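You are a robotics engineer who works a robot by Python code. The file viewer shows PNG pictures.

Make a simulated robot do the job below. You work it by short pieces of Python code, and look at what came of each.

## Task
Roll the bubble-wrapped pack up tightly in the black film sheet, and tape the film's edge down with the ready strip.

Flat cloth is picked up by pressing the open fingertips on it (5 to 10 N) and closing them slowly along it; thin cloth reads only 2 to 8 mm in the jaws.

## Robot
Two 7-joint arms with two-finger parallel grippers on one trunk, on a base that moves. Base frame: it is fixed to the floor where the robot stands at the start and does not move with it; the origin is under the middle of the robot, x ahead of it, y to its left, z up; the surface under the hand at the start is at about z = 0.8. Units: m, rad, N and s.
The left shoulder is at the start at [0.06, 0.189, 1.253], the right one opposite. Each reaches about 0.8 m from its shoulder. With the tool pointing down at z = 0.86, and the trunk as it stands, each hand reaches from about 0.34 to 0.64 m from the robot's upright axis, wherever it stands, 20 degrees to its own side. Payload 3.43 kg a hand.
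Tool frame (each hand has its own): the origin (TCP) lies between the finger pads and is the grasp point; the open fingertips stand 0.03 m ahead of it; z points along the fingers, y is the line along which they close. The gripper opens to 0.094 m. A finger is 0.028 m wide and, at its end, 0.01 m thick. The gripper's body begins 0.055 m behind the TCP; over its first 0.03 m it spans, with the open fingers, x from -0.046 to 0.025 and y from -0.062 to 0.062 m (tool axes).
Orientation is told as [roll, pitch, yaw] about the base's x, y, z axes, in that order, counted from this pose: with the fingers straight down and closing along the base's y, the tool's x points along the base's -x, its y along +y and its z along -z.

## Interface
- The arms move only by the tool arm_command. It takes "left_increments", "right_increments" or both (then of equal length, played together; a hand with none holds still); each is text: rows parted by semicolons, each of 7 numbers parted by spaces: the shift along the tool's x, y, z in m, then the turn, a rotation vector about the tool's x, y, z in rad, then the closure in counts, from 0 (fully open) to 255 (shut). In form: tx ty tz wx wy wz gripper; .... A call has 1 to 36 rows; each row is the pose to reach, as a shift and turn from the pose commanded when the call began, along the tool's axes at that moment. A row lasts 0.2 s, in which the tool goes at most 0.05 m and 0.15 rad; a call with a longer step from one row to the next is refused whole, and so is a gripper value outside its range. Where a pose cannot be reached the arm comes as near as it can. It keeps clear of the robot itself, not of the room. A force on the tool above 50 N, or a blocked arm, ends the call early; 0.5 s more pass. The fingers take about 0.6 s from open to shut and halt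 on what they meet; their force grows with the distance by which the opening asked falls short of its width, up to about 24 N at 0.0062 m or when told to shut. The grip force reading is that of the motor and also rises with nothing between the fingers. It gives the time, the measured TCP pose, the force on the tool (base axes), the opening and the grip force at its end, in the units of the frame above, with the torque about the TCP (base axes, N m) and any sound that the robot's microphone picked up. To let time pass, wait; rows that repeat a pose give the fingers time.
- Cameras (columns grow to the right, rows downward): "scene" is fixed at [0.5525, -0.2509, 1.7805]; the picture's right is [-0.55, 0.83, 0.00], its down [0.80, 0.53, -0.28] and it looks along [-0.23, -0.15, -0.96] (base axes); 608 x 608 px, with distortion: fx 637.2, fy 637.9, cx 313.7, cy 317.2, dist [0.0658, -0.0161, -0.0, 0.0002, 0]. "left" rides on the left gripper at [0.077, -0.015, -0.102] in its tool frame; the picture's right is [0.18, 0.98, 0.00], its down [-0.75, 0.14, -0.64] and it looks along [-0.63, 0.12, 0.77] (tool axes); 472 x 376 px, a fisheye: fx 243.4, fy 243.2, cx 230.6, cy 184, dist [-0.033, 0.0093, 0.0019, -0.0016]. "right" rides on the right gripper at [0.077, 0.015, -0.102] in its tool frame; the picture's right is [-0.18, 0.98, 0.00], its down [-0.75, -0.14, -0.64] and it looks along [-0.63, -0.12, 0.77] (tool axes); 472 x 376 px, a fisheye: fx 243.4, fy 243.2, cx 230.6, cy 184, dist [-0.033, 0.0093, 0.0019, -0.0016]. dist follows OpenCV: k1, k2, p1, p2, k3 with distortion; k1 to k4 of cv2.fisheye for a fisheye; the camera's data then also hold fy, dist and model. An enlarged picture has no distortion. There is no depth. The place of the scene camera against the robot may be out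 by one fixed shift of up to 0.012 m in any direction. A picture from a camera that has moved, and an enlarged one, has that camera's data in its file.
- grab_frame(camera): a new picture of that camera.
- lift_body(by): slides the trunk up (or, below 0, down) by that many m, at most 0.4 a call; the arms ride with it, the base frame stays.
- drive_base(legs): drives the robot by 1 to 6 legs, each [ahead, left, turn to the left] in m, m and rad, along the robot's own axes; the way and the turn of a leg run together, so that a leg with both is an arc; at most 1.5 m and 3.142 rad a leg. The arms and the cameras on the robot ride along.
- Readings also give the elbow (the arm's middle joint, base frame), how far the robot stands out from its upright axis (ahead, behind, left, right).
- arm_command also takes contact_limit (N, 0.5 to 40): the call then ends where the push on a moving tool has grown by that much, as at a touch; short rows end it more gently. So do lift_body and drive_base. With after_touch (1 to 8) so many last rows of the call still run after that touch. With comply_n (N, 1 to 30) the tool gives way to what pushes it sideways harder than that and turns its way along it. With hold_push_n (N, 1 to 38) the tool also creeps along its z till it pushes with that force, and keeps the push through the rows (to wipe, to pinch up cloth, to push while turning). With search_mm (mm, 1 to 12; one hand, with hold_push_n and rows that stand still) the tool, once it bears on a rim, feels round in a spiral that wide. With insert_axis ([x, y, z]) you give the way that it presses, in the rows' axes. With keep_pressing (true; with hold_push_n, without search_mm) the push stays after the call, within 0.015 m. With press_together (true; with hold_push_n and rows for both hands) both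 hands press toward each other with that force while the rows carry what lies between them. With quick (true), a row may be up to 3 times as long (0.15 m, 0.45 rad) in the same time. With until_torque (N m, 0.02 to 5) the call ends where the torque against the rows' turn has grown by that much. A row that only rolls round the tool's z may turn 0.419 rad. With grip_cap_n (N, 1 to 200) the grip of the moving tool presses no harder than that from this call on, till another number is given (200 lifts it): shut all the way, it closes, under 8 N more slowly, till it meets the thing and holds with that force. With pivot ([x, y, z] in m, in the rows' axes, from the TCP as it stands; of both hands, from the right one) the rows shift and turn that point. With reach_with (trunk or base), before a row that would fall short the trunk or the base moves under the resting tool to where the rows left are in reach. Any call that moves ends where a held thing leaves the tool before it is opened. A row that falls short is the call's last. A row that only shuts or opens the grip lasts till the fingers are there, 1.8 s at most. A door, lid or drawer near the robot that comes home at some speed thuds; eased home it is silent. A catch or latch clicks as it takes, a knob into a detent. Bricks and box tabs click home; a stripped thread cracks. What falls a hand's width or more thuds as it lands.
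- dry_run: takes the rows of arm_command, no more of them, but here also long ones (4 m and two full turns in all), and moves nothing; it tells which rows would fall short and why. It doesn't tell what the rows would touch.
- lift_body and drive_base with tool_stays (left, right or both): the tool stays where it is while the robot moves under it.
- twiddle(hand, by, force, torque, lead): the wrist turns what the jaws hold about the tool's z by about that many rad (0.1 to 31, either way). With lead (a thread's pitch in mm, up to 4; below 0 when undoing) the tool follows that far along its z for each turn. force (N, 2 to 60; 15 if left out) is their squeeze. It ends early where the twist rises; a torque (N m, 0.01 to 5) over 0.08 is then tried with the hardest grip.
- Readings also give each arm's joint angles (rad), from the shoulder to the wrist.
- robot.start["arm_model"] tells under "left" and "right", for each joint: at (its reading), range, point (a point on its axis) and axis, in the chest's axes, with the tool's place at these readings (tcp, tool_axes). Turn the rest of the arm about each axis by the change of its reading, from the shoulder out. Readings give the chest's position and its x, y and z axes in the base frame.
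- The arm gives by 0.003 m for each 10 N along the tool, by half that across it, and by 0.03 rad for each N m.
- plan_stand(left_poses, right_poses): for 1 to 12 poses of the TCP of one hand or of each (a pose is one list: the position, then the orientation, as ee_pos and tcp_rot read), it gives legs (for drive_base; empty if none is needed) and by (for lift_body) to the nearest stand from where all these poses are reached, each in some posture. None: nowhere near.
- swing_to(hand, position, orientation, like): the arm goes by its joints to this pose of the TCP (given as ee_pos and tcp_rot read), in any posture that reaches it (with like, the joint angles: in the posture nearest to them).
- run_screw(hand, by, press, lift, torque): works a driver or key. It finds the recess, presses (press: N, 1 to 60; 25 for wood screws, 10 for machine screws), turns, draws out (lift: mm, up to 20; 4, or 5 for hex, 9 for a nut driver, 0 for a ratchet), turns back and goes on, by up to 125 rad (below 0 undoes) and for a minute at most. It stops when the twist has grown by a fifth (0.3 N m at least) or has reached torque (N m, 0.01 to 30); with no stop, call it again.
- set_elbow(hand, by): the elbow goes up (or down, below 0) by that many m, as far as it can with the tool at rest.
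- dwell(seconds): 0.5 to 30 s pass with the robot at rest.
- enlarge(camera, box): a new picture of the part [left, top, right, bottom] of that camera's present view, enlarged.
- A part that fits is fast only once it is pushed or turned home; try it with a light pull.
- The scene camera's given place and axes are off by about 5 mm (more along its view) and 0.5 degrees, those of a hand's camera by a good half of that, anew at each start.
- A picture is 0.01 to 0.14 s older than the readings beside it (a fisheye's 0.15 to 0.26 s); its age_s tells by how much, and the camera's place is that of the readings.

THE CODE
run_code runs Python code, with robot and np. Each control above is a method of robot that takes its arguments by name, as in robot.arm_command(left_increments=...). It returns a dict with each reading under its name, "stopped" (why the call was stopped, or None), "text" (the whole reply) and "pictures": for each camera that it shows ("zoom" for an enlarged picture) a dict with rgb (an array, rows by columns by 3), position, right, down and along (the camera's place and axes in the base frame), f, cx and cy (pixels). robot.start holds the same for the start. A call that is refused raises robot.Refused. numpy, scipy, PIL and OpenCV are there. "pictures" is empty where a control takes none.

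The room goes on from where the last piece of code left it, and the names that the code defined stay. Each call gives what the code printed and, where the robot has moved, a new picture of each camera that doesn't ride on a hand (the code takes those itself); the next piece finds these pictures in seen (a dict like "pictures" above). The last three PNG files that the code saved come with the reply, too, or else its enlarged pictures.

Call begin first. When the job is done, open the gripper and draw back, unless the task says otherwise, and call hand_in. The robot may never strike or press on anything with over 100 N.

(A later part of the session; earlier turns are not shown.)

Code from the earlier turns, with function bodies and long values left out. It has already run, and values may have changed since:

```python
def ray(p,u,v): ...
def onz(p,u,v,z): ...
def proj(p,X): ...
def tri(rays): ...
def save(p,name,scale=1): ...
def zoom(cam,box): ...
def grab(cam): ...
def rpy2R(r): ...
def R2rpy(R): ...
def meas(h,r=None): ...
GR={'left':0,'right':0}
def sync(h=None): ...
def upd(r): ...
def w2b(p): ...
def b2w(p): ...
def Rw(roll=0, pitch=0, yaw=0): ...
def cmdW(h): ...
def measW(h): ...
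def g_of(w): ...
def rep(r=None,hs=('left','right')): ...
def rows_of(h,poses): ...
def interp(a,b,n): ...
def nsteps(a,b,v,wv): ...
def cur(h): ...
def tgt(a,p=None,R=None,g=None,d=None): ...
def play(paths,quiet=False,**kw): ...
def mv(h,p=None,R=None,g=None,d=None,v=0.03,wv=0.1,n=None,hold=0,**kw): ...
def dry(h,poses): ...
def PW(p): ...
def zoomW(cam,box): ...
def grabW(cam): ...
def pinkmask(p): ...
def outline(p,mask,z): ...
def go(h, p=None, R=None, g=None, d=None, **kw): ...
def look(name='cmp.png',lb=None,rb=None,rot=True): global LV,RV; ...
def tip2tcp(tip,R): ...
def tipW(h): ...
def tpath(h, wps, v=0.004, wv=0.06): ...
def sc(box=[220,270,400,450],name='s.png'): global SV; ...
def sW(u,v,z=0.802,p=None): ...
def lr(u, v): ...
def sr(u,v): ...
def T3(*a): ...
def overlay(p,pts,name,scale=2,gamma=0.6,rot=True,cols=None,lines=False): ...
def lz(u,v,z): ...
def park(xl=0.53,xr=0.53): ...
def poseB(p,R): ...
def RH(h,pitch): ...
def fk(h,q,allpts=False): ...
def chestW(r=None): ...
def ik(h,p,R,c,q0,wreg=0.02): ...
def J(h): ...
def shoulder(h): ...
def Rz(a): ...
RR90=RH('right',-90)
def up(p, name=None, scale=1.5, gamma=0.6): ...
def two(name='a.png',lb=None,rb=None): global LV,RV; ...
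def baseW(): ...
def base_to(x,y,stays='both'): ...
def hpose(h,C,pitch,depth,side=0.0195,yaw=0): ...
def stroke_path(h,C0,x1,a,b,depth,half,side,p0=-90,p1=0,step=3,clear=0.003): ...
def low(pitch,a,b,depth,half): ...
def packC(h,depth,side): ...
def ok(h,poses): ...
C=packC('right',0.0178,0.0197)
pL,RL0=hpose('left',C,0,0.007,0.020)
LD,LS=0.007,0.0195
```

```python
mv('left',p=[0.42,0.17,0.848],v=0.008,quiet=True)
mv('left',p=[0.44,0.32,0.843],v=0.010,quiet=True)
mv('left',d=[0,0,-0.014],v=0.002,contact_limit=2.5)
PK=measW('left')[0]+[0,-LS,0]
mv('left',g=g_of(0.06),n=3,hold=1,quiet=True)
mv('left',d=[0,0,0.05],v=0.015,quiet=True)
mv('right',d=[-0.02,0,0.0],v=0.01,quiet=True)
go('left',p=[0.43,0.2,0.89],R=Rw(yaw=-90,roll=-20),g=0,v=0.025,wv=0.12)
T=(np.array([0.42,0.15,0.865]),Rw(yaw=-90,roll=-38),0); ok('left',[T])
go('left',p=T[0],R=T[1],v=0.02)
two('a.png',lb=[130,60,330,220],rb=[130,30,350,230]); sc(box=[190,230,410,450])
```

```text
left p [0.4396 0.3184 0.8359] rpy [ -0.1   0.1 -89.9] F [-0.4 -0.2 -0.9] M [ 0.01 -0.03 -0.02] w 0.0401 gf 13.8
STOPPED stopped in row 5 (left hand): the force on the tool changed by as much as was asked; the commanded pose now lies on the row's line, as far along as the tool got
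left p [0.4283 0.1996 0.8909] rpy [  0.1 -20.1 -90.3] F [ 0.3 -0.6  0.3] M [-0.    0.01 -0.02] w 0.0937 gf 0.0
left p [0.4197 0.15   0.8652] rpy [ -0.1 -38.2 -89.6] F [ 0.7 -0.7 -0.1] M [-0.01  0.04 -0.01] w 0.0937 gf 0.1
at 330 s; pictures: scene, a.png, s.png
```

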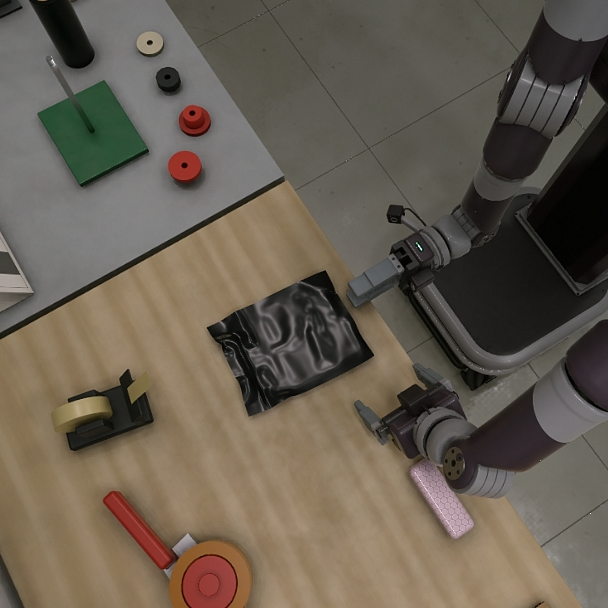

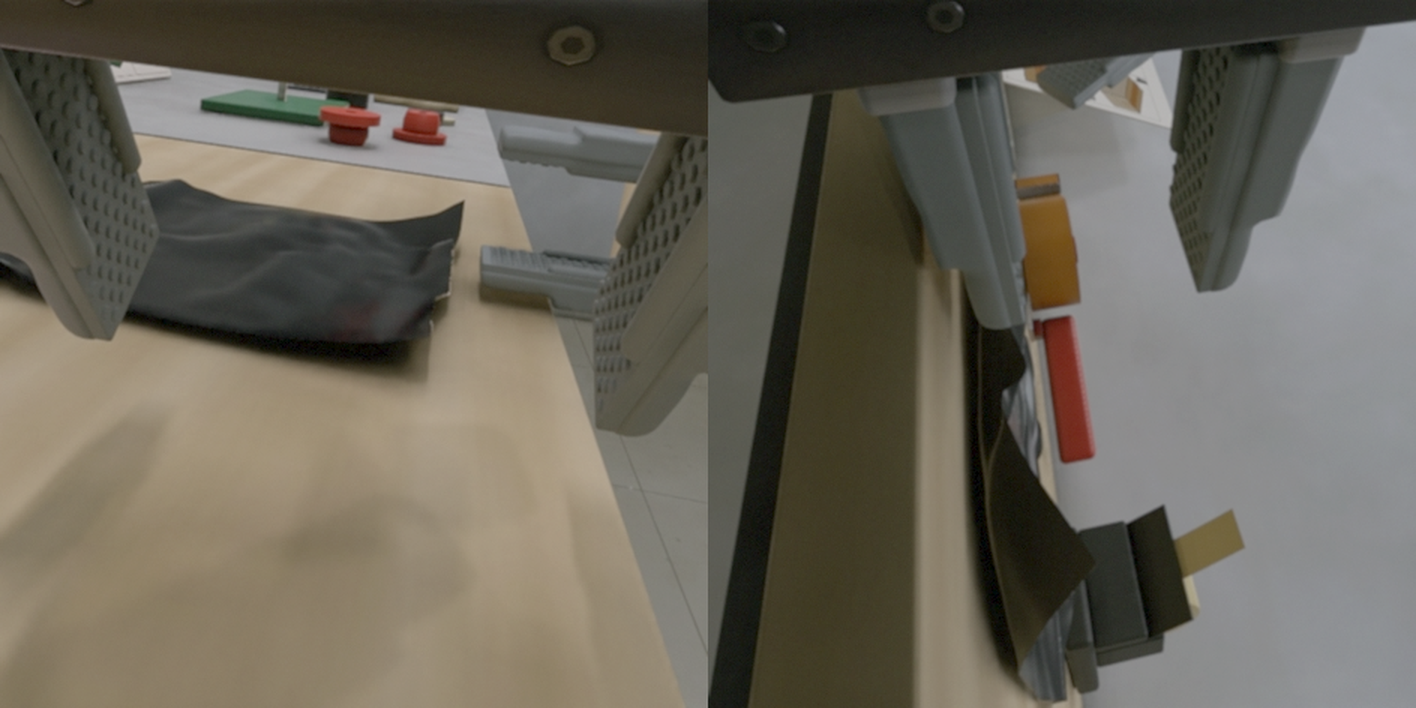

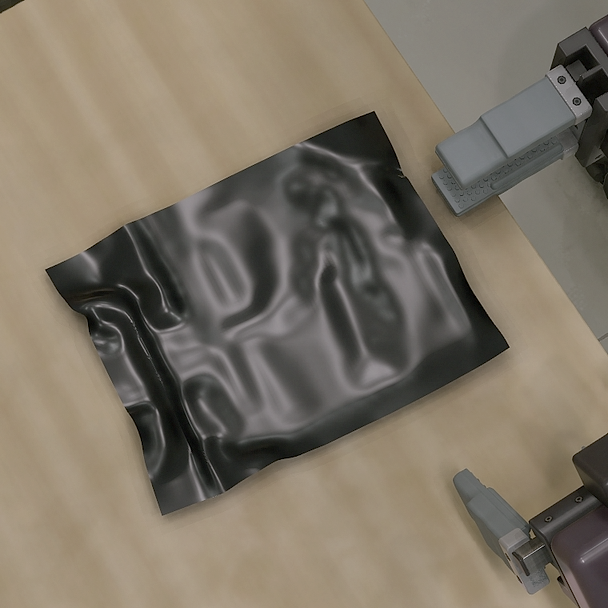

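```python
cs={nm:sW(*uv,z) for nm,uv,z in [('farR',(46,269),.805),('farL',(162,516),.808),('nearL',(509,347),.810),('nearR',(374,111),.815)]}
print(cs)
nm_=(cs['nearL']+cs['nearR'])/2; fm=(cs['farL']+cs['farR'])/2; ax=fm-nm_; ang=np.degrees(np.arctan2(ax[1],ax[0])); print(nm_,fm,ang,np.linalg.norm(ax))
sync()
mv('right',p=[0.34,-0.20,0.87],v=0.02)
u=ax/np.linalg.norm(ax); P0=nm_+u*0.075; P0[2]=0.82
Ra=Rz(ang)@Rw(yaw=0,pitch=-20); Rb=Rw(yaw=0,pitch=-20)
P1=np.array([0.313+0.075,-0.003,0.805])
go('left',p=[0.44,0.10,0.90],R=Rw(yaw=-45,pitch=-10),g=g_of(0.08),v=0.03,wv=0.13)
ok('left',[(tip2tcp(P0,Ra),Ra,GR['left']),(tip2tcp(P0-[0,0,0.02],Ra),Ra,GR['left']),(tip2tcp(P1,Rb),Rb,GR['left'])])
go('left',p=tip2tcp(P0,Ra),R=Ra,v=0.02,wv=0.12)
mv('left',d=[0,0,-0.02],v=0.002,contact_limit=3)
print(tipW('left'))
```

```text
{'farR': array([ 0.6014, -0.1058,  0.805 ]), 'farL': array([0.6165, 0.0516, 0.808 ]), 'nearL': array([0.4029, 0.0739, 0.81  ]), 'nearR': array([ 0.3926, -0.0843,  0.815 ])}
[ 0.3978 -0.0052  0.8125] [ 0.6089 -0.0271  0.8065] -5.92904848629434 0.2124165435723381
right p [ 0.3402 -0.1999  0.8693] rpy [-89.8   0.   89.9] F [-0.2  0.  -0.2] M [-0.01 -0.02  0.  ] w 0.0407 gf 0.0
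left p [0.438  0.0991 0.9011] rpy [  7.   -7.  -45.5] F [0.8 0.2 0.6] M [-0.03 -0.01  0.  ] w 0.0797 gf 0.1
left p [ 0.4606 -0.0114  0.8481] rpy [  0.2 -20.3  -6.2] F [ 0.1  0.4 -0.2] M [0.   0.   0.05] w 0.0797 gf 0.0

left p [ 0.4611 -0.0113  0.8346] rpy [  0.2 -20.2  -6.1] F [0.7 0.1 0.9] M [-0.05 -0.    0.01] w 0.0797 gf 0.1
STOPPED stopped in row 10 (left hand): the force on the tool changed by as much as was asked; the commanded pose now lies on the row's line, as far along as the tool got
[ 0.4714 -0.0123  0.8064]
at 342 s; pictures: scene
```

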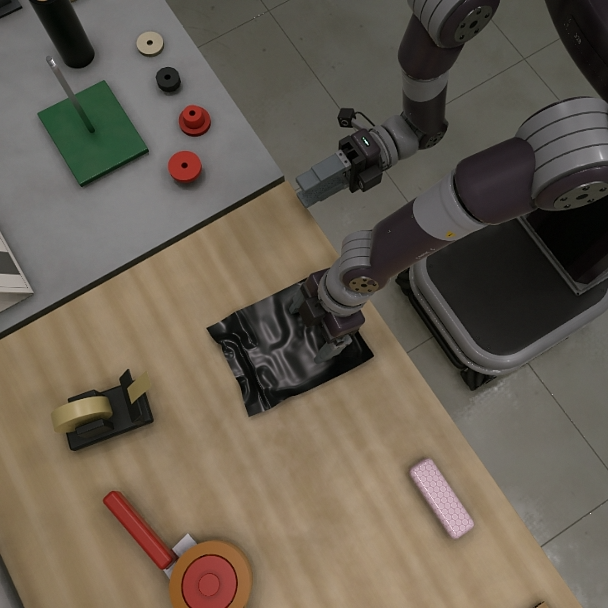

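```python
t0=tipW('left'); sync('left')
Rb=Rz(-0.8)@Rw(yaw=0,pitch=-20)
mv('left',n=1,hold=2,hold_push_n=3)
t0=tipW('left')
play({'left':tpath('left',[([t0[0]-0.086,t0[1]+0.0095,t0[2]],Rb)],v=0.003)},hold_push_n=3)
mv('left',d=[0,0,0.04],v=0.01,quiet=True)
go('left',p=[0.44,0.20,0.89],R=Rw(yaw=-60),g=0,v=0.03,wv=0.13)
sc(box=[230,220,450,440])
```

```text
left p [ 0.4614 -0.0115  0.8343] rpy [  0.1 -20.3  -6.2] F [-1.6  1.   4.9] M [-0.    0.03  0.  ] w 0.0797 gf 0.1
left p [ 0.3761 -0.0033  0.8333] rpy [  0.  -19.8  -0.9] F [ 1.1 -1.   4.9] M [0.03 0.03 0.02] w 0.0797 gf 0.1
left p [0.4392 0.1999 0.8889] rpy [ -0.2  -0.2 -59.8] F [0.1 0.4 0.8] M [ 0.    0.   -0.01] w 0.0928 gf 0.0
at 354 s; pictures: scene, s.png
```

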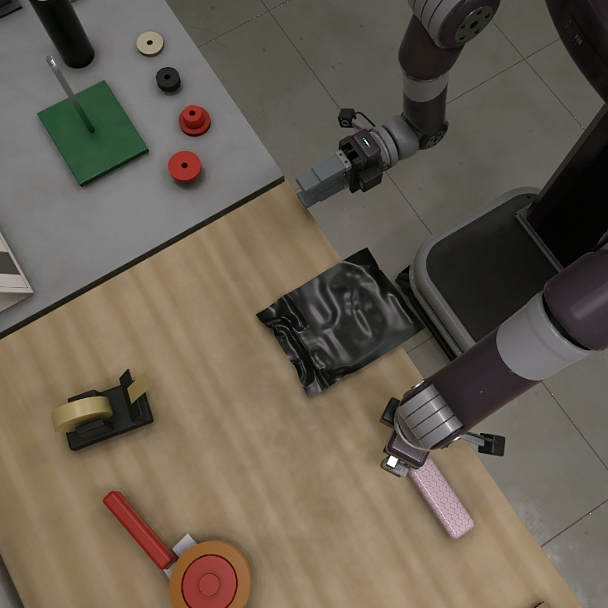

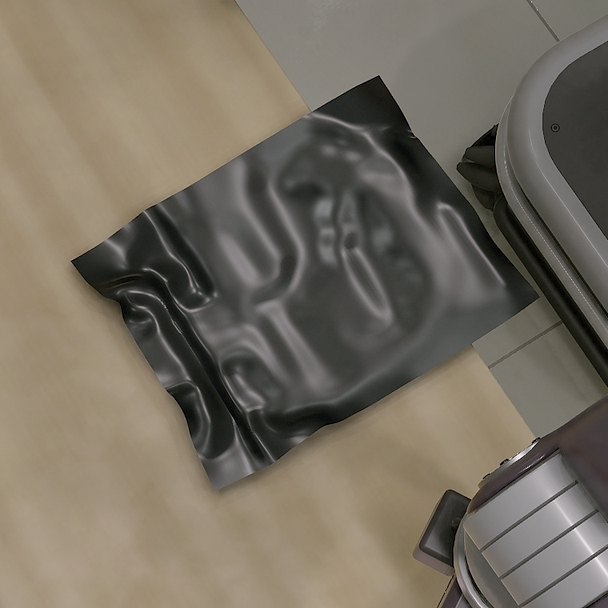

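```python
cs={nm:sW(*uv,z) for nm,uv,z in [('farR',(71,261),.805),('farL',(219,491),.808),('nearL',(538,297),.806),('nearR',(379,75),.812),('tabL',(471,345),.801),('tabR',(310,113),.803)]}
print(cs)
go('left',p=[PK[0],PK[1]+LS,0.885],R=RH('left',0),g=g_of(0.06),v=0.03,wv=0.13)
F1=grabW('left'); o=outline(F1,pinkmask(F1),0.812); print(o,PK)
```

```text
{'farR': array([ 0.525 , -0.0829,  0.805 ]), 'farL': array([0.5234, 0.0758, 0.808 ]), 'nearL': array([0.3095, 0.0778, 0.806 ]), 'nearR': array([ 0.3131, -0.0828,  0.812 ]), 'tabL': array([0.3567, 0.0802, 0.801 ]), 'tabR': array([ 0.3584, -0.087 ,  0.803 ])}
left p [0.4418 0.3181 0.8864] rpy [ -0.2   0.3 -90.1] F [ 0.6 -0.1 -0.9] M [-0.05 -0.03 -0.05] w 0.0598 gf 0.1
((438.1552734375, 301.8743591308594), (39.83197021484375, 119.14266204833984), 0.1788572520017624) [0.4396 0.2989 0.8359]
at 356 s; pictures: scene
```

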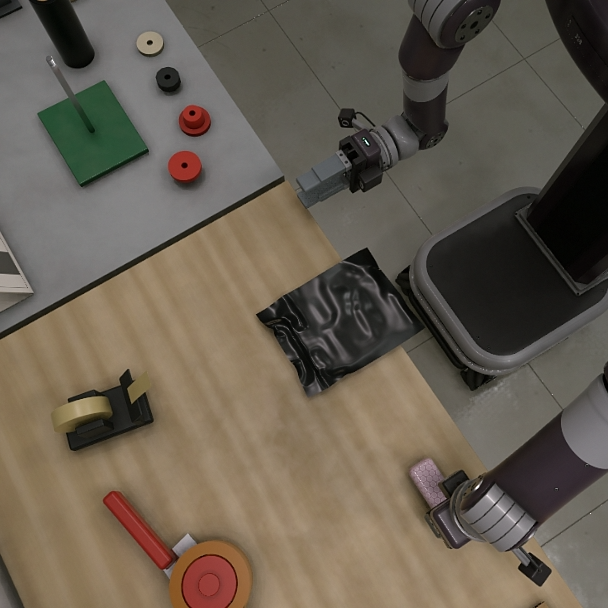

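```python
go('left',p=[0.4396,0.3195,0.85],R=RH('left',0),g=g_of(0.054),v=0.02)
mv('left',p=[0.4396,0.3195,0.8335],v=0.005)
mv('left',g=255,n=1,hold=5,grip_cap_n=14)
gp=measW('left')[0]; LD=0.03-(gp[2]-0.812); LS=gp[1]-0.300; print(LD,LS)
mv('left',d=[0,0,0.012],v=0.004,quiet=True)
mv('left',p=[0.40,0.17,0.850],v=0.010,quiet=True)
mv('left',p=[0.380,-0.0035+LS,0.854],v=0.010)
base_to(-0.178,0.035)
g94=g_of(0.09)
P=[(np.array([0.30,-0.20,0.86]),RR90,g94),(np.array([0.305,-0.16,0.815]),RR90,g94),(np.array([0.314,-0.12,0.815]),RR90,g94),(np.array([0.314,-0.023,0.815]),RR90,g94)]
ok('right',P)
for p,R,g in P[:3]: mv('right',p=p,R=R,g=g,v=0.02,quiet=True)
go('right',p=P[3][0],v=0.012)
two()
```

```text
left p [0.44   0.319  0.8494] rpy [  0.1  -0.3 -90.2] F [-0.1  0.5  0.4] M [ 0.03 -0.03  0.02] w 0.0538 gf 0.0
left p [0.4401 0.3198 0.834 ] rpy [  0.   -0.4 -90.2] F [-0.6  0.5  0.9] M [ 0.01 -0.    0.  ] w 0.0538 gf 0.1
left p [0.4402 0.3199 0.8343] rpy [ -0.2  -0.3 -90.1] F [-0.4 -0.4  0.4] M [-0.02  0.    0.  ] w 0.04 gf 13.9
0.007700000000000012 0.019927246369883467
left p [0.3796 0.0159 0.8546] rpy [ -0.2  -0.3 -90.1] F [ 0.4 -0.9 -0.2] M [0.   0.01 0.01] w 0.04 gf 13.8
base (array([-0.178,  0.032]), np.float64(-0.006394333261389273)) chest z 1.2282
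right p [ 0.3121 -0.0245  0.816 ] rpy [-90.    0.1  90. ] F [-0.9 -0.4  0.3] M [ 0.01  0.04 -0.04] w 0.0893 gf 0.0
at 380 s; pictures: scene, a.png
```

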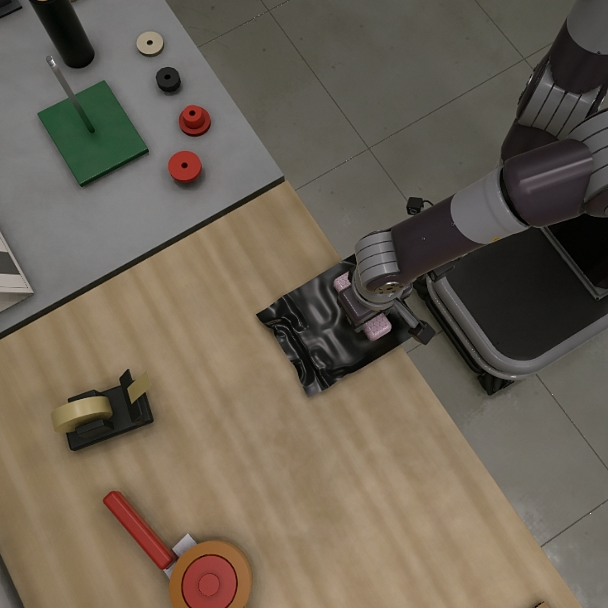

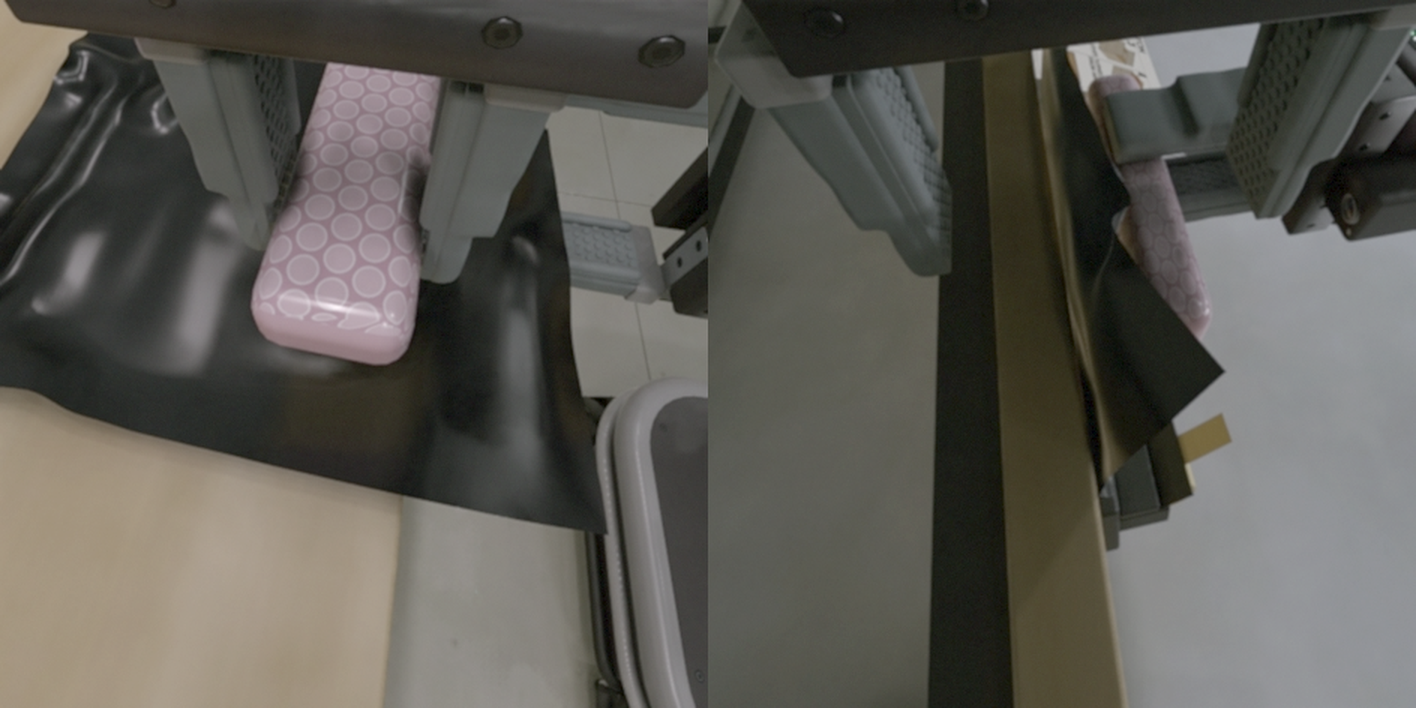

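```python
T3(lr(1224,371),sr(379,75)); T3(lr(1120,212),sr(412,133)); T3(lr(606,533),sr(538,297))
yL=-0.0035+LS
ok('left',[(np.array([0.345,yL,0.854]),RL0,255),(np.array([0.343,yL,0.837]),RL0,255),(np.array([0.331,yL,0.836]),RL0,255)])
sync('left')
mv('left',p=[0.346,yL,0.852],R=RL0,v=0.005)
mv('left',p=[0.346,yL,0.838],v=0.003)
two()
```

```text
[ 0.3189 -0.0801  0.8313] [0.0031 0.0031]
[ 0.3194 -0.0412  0.819 ] [0.0011 0.0011]
[0.3185 0.0826 0.8346] [0.0009 0.0009]
left p [0.3458 0.0158 0.8537] rpy [  0.3   0.1 -90.1] F [ 0.   0.  -0.2] M [ 0.    0.01 -0.01] w 0.04 gf 13.9
left p [0.3457 0.015  0.8381] rpy [  0.2   0.2 -90.1] F [-0.2  0.5 -0.5] M [0.   0.   0.01] w 0.04 gf 13.7
at 383 s; pictures: scene, a.png
```

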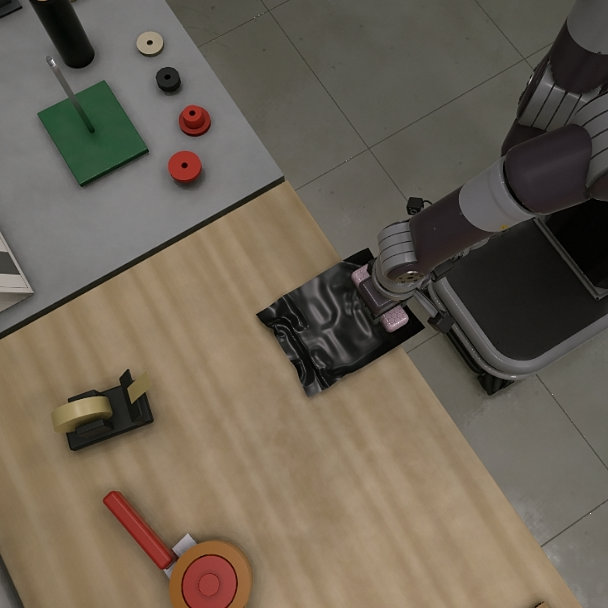

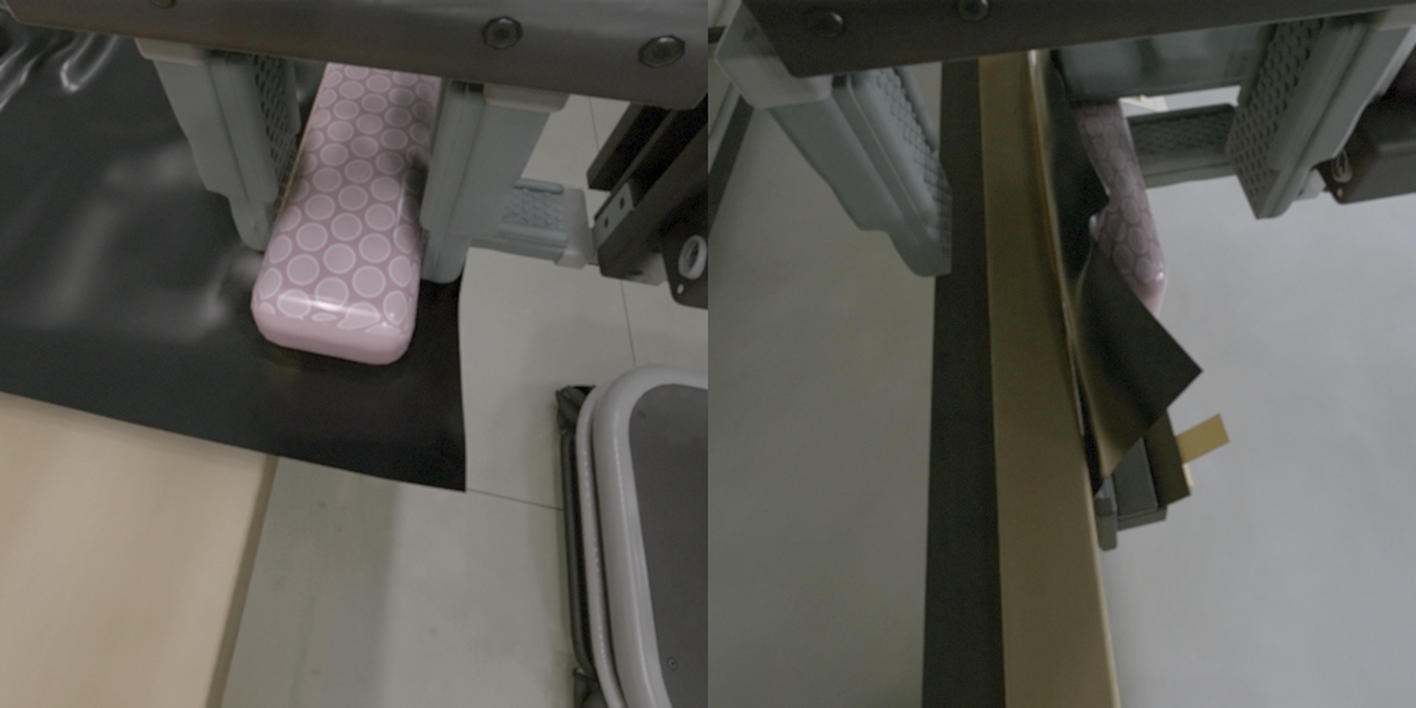

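```python
mv('left',p=[0.344,yL,0.836],v=0.001)
mv('left',p=[0.332,yL,0.836],v=0.002)
two(); sc(box=[230,220,450,440])
```

```text
left p [0.3445 0.0173 0.8373] rpy [  0.3   0.1 -90.1] F [-0.7 -0.6  0.4] M [ 0.01 -0.02  0.  ] w 0.04 gf 14.4
left p [0.3313 0.0173 0.8369] rpy [  0.3   0.2 -90.1] F [ 0.2 -0.2 -0.3] M [ 0.03 -0.01 -0.02] w 0.04 gf 13.8
at 385 s; pictures: scene, a.png, s.png
```

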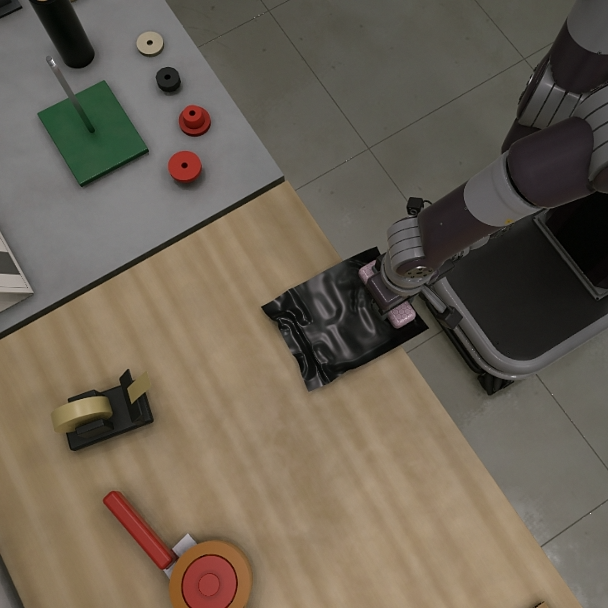

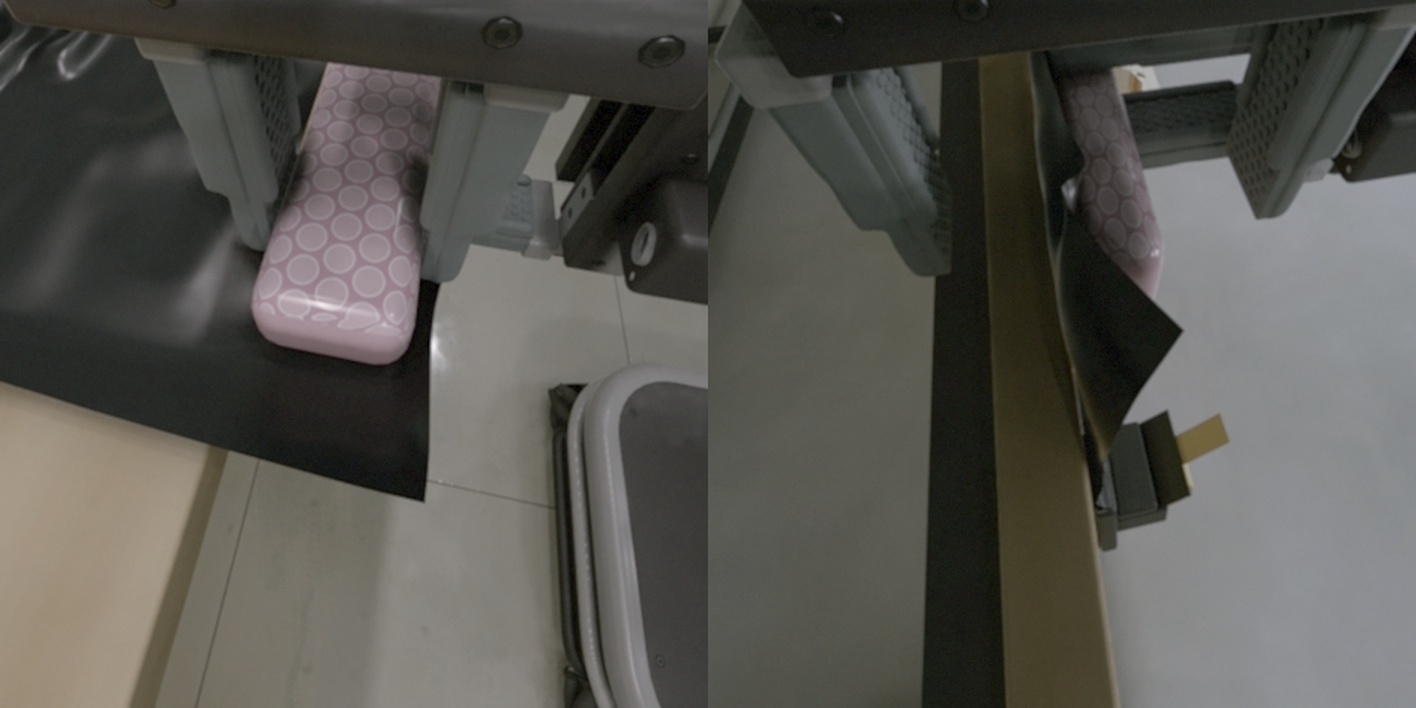

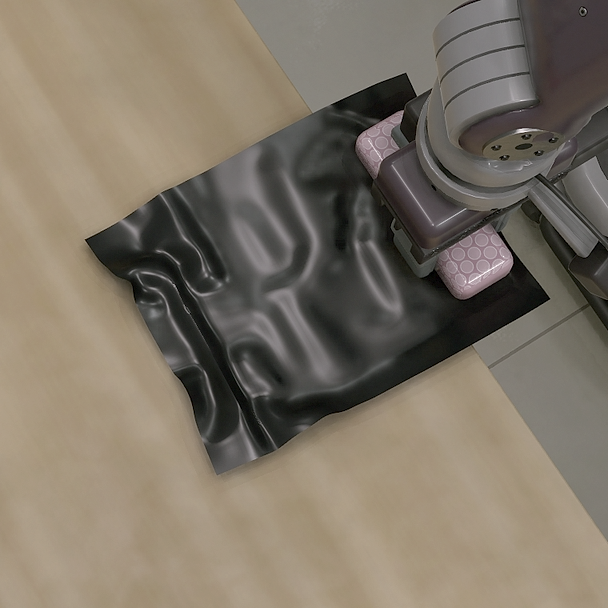

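```python
cs={nm:sW(*uv,z) for nm,uv,z in [('farR',(84,240),.805),('farL',(217,475),.808),('nearL',(550,298),.812),('nearR',(406,73),.822),('tabL',(472,345),.801),('tabR',(311,114),.803),('midL',(350,408),.803),('midR',(200,173),.803)]}
for k,v in cs.items(): print(k,v)
T3(lr(1183,330),sr(406,73)); T3(lr(424,501),sr(550,298))
print('left edge',[lz(u,v,0.802) for u,v in [(0,381),(100,412),(226,449),(320,474)]])
print('pack ends',sW(358,135,0.825),sW(467,297,0.825),sW(513,265,0.825))
```

```text
farR [ 0.5121 -0.0898  0.805 ]
farL [0.5197 0.0676 0.808 ]
nearL [0.3059 0.0828 0.812 ]
nearR [ 0.302  -0.0724  0.822 ]
tabL [0.3562 0.0805 0.801 ]
tabR [ 0.3582 -0.0861  0.803 ]
midL [0.4356 0.0744 0.803 ]
midR [ 0.4333 -0.0896  0.803 ]
[ 0.3024 -0.0752  0.8219] [0.0027 0.0027]
[0.3033 0.0833 0.8049] [0.0015 0.0015]
left edge [array([0.4096, 0.0796, 0.802 ]), array([0.3813, 0.0814, 0.802 ]), array([0.3487, 0.0831, 0.802 ]), array([0.3261, 0.0838, 0.802 ])]
pack ends [ 0.3477 -0.0542  0.825 ] [0.349  0.0593 0.825 ] [0.3164 0.0576 0.825 ]
at 385 s; pictures: none, as the robot has not moved
```

```python
YA=-3.3
mv('left',R=Rz(YA)@RL0,n=4)
def filmaxis():
    a=SV['rgb'].astype(float); m=((a.sum(2)<330)&(np.abs(a[...,0]-a[...,2])<22)).astype(np.uint8)
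    return m
sc(box=[230,220,450,440]); two()
```

```text
left p [0.3312 0.0169 0.8372] rpy [ -0.1   0.3 -93.2] F [ 0.4  0.2 -1.3] M [ 0.02 -0.01 -0.03] w 0.04 gf 13.5
at 387 s; pictures: scene, s.png, a.png
```

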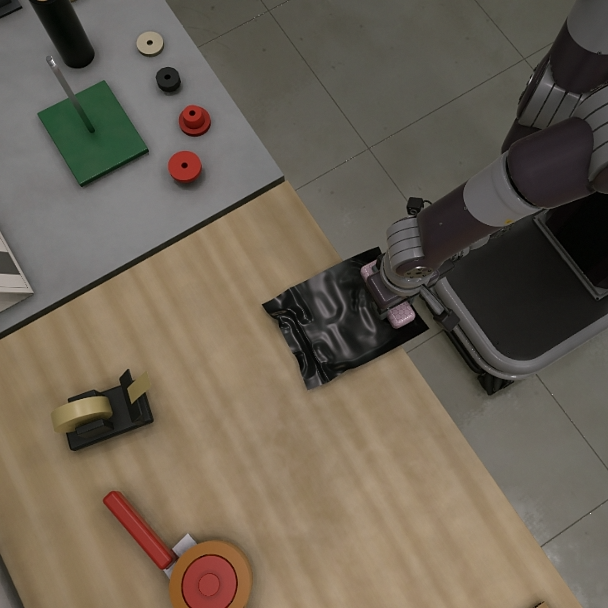

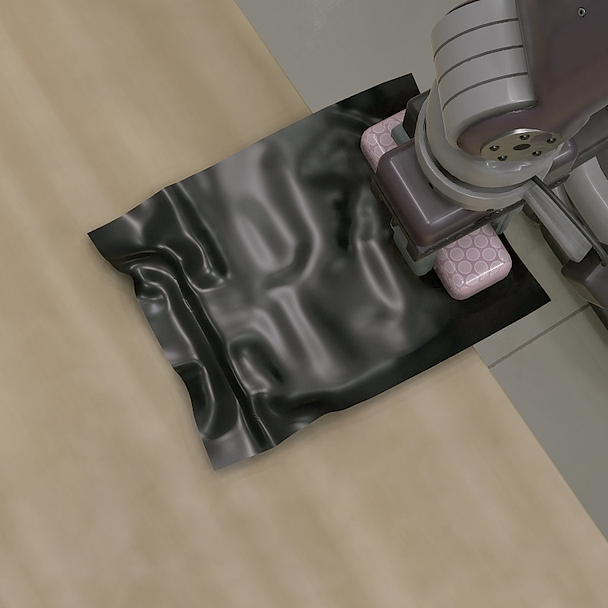

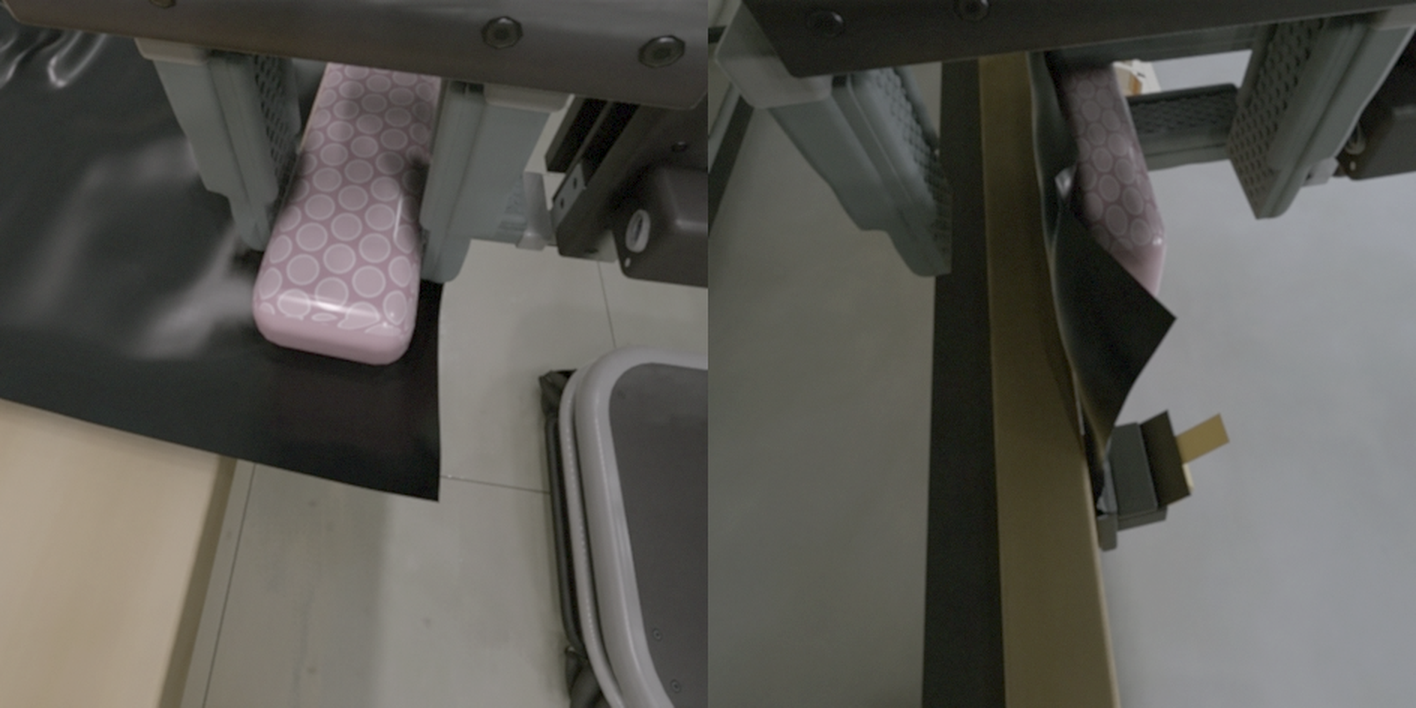

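```python
YA=-4.2
mv('left',R=Rz(YA)@RL0,n=2,quiet=True)
C=packC('left',LD,LS); print(C)
pR,Rr=hpose('right',C-[0,0,0.0008],-90,0.018,0.0195,yaw=YA)
ok('right',[(pR,Rr,GR['right'])])
go('right',p=pR,R=Rr,v=0.004)
mv('right',g=g_of(0.034),n=10,hold=1,quiet=True)
mv('right',g=255,n=1,hold=5,grip_cap_n=16)
rep(); two(); sc(box=[230,220,450,440])
```

```text
[ 0.3303 -0.0027  0.8148]
right p [ 0.3166 -0.0219  0.8136] rpy [-90.    0.1  85.9] F [-0.4 -0.2  0.2] M [-0.03 -0.01 -0.02] w 0.0893 gf 0.1
right p [ 0.3162 -0.0221  0.8139] rpy [-89.8  -0.3  85.9] F [-1.1 -0.3 -0.1] M [0.05 0.02 0.02] w 0.0291 gf 14.5
left p [0.3317 0.0169 0.8369] rpy [ -0.1   0.1 -94.1] F [ 0.7  0.2 -0.1] M [-0.02 -0.02  0.04] w 0.04 gf 13.8
right p [ 0.3162 -0.0221  0.8139] rpy [-89.8  -0.3  85.9] F [-1.1 -0.3 -0.1] M [0.05 0.02 0.02] w 0.0291 gf 14.5
at 400 s; pictures: scene, a.png, s.png
```

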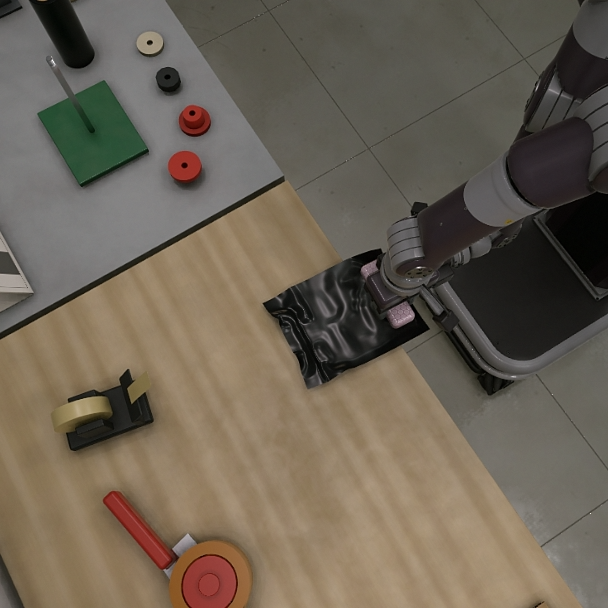

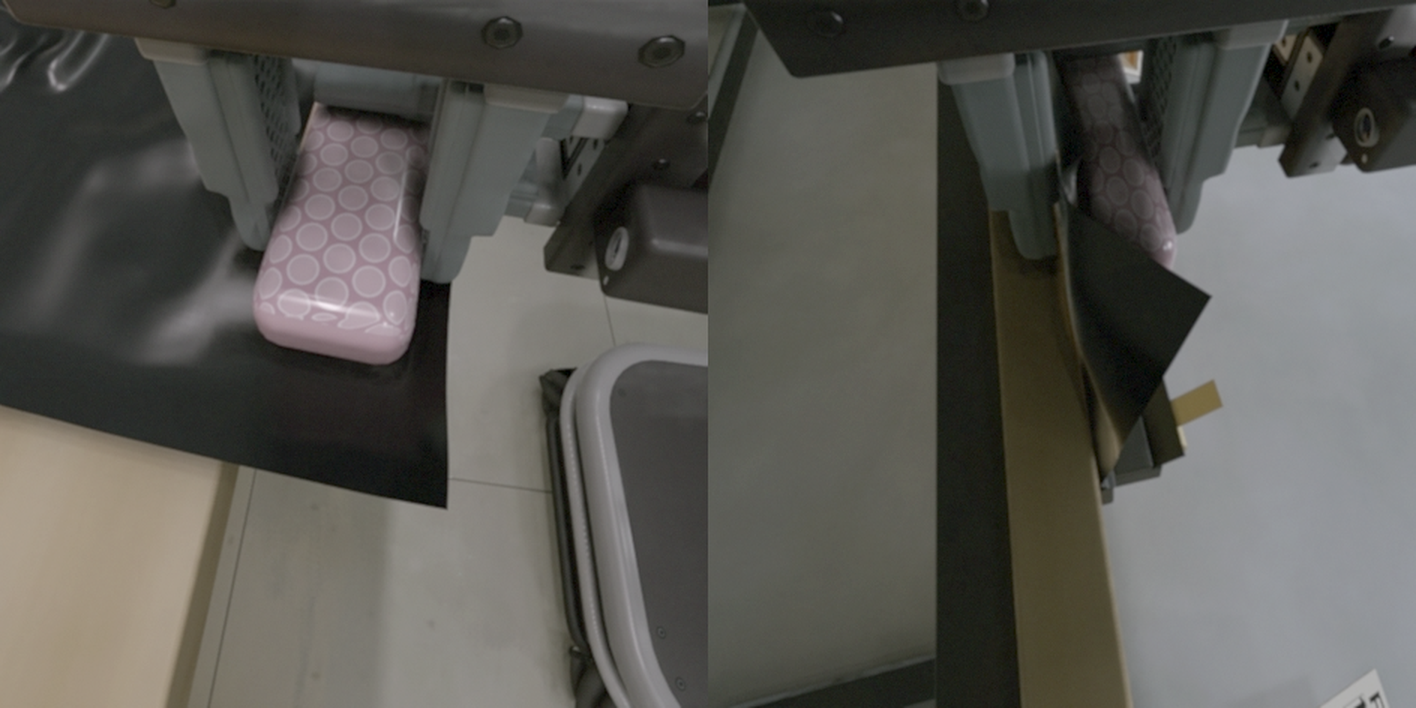

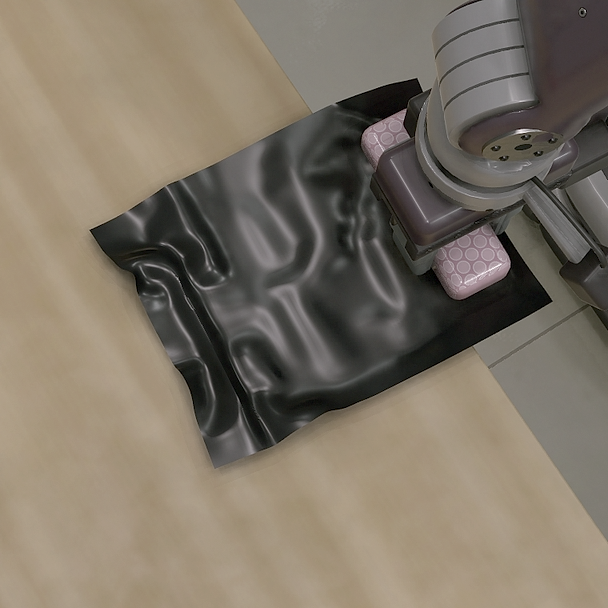

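```python
def grip_of(h,C):
    p,R=measW(h); v=R.T@(C-p); return 0.03-v[2],-v[0]
C=packC('left',LD,LS); RD,RS=grip_of('right',C); print(RD,RS)
mv('left',g=g_of(0.050),n=3,hold=2,quiet=True)
mv('left',d=[0,0.01,0.045],v=0.008,quiet=True)
mv('left',p=[0.37,0.19,0.885],R=Rw(yaw=-90,roll=-30),g=0,v=0.025,quiet=True)
sync('right')
def cpath(h,wps,depth,side,v=0.004,wv=0.04,g=255):
    a=cur(h); out=[]
    for C,pit,yaw in wps:
        b=(*hpose(h,C,pit,depth,side,yaw),g); out+=interp(a,b,nsteps(a,b,v,wv)); a=b
    return out
YC=-0.003
P=cpath('right',[([0.331,YC,0.824],-90,YA),([0.337,YC,0.8335],-90,YA*0.8),([0.385,YC,0.8335],-90,0)],RD,RS)
ok('right',P); play({'right':P})
base_to(-0.14,YC-RS+0.189)
T=(np.array([0.41,0.16,0.865]),Rw(yaw=-90,roll=-42),0); ok('left',[T]); go('left',p=T[0],R=T[1],v=0.02)
two('a.png',lb=[150,70,310,220],rb=[130,30,350,230]); sc(box=[200,230,420,450])
```

```text
0.017365102628839408 0.02018210368185698
right p [ 0.3732 -0.0211  0.8328] rpy [-90.    0.3  90.1] F [-0.2 -0.7 -1.3] M [-0.03  0.01  0.02] w 0.0291 gf 14.5
base (array([-0.136 ,  0.1724]), np.float64(-0.008394333261389275)) chest z 1.227
left p [0.4102 0.1589 0.8659] rpy [  0.2 -42.1 -90. ] F [0.  0.9 0.4] M [-0.07  0.01 -0.04] w 0.0937 gf 0.2
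at 426 s; pictures: scene, a.png, s.png
```

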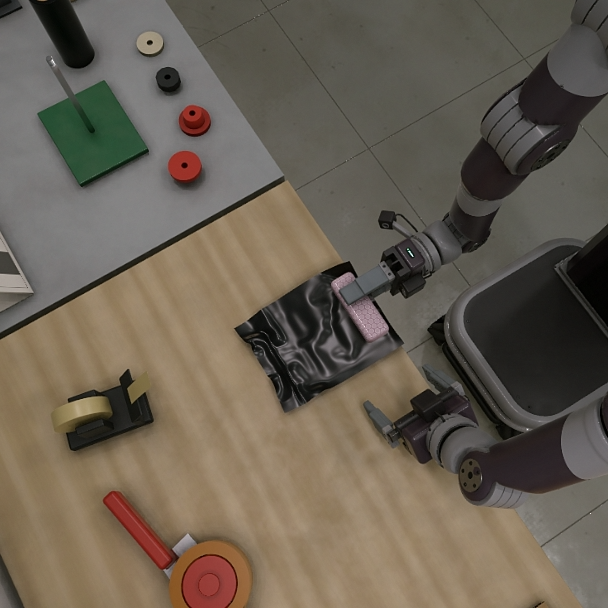

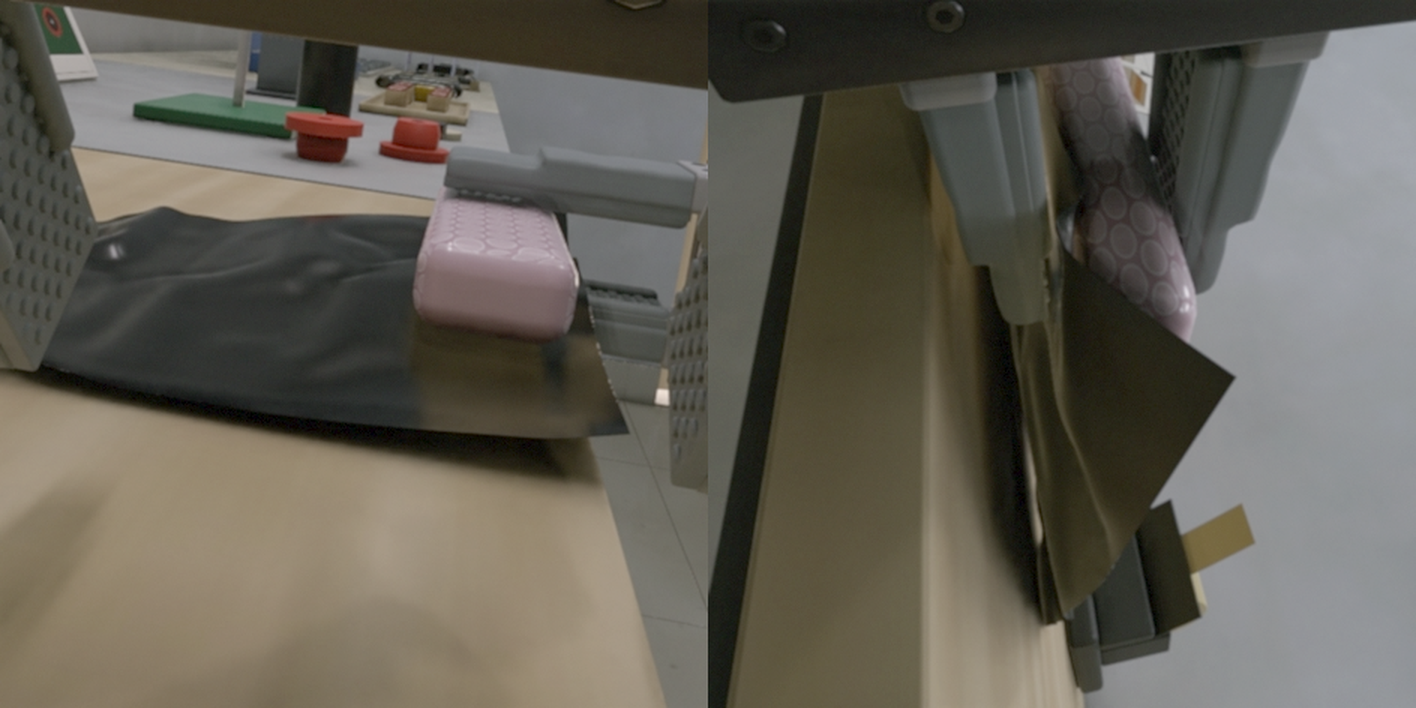

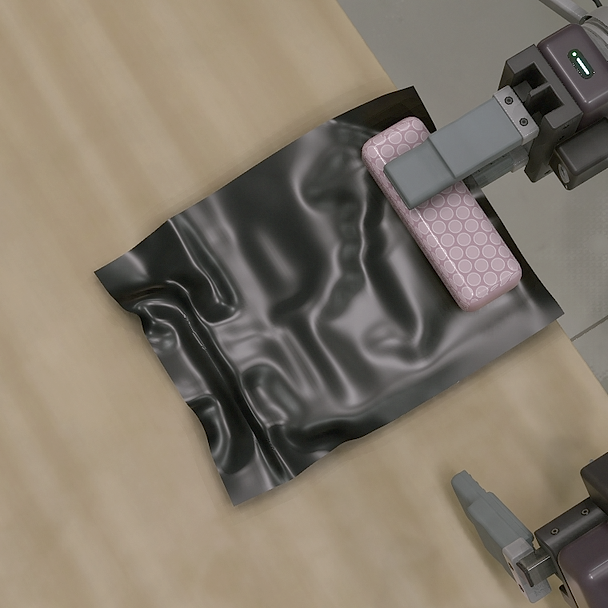

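```python
for nm,uv,z in [('farR',(94,272),.805),('farL',(235,505),.808),('nearL',(564,314),.815),('nearR',(413,86),.835)]: print(nm,sW(*uv,z))
C0=packC('right',RD,RS); sync('right')
SP=stroke_path('right',C0,0.408,0.02,0.012,RD,0.0145,RS,clear=0.0035)
ok('right',SP)
play({'right':SP[:15]}); two('a.png',lb=[150,70,310,220],rb=[130,30,350,230])
play({'right':SP[15:23]}); two('b.png',lb=[150,70,310,220],rb=[130,30,350,230])
```

```text
farR [ 0.5657 -0.0813  0.805 ]
farL [0.5667 0.0757 0.808 ]
nearL [0.3541 0.0834 0.815 ]
nearR [ 0.3565 -0.0709  0.835 ]
right p [ 0.3888 -0.0217  0.8385] rpy [-45.2   0.2  90.1] F [-0.3 -0.8  0.3] M [ 0.01 -0.05 -0.02] w 0.0291 gf 14.0
right p [ 0.3973 -0.0223  0.839 ] rpy [-20.9   0.   90.2] F [-0.3  0.3  0. ] M [0.01 0.03 0.  ] w 0.0291 gf 14.1
at 439 s; pictures: scene, a.png, b.png
```

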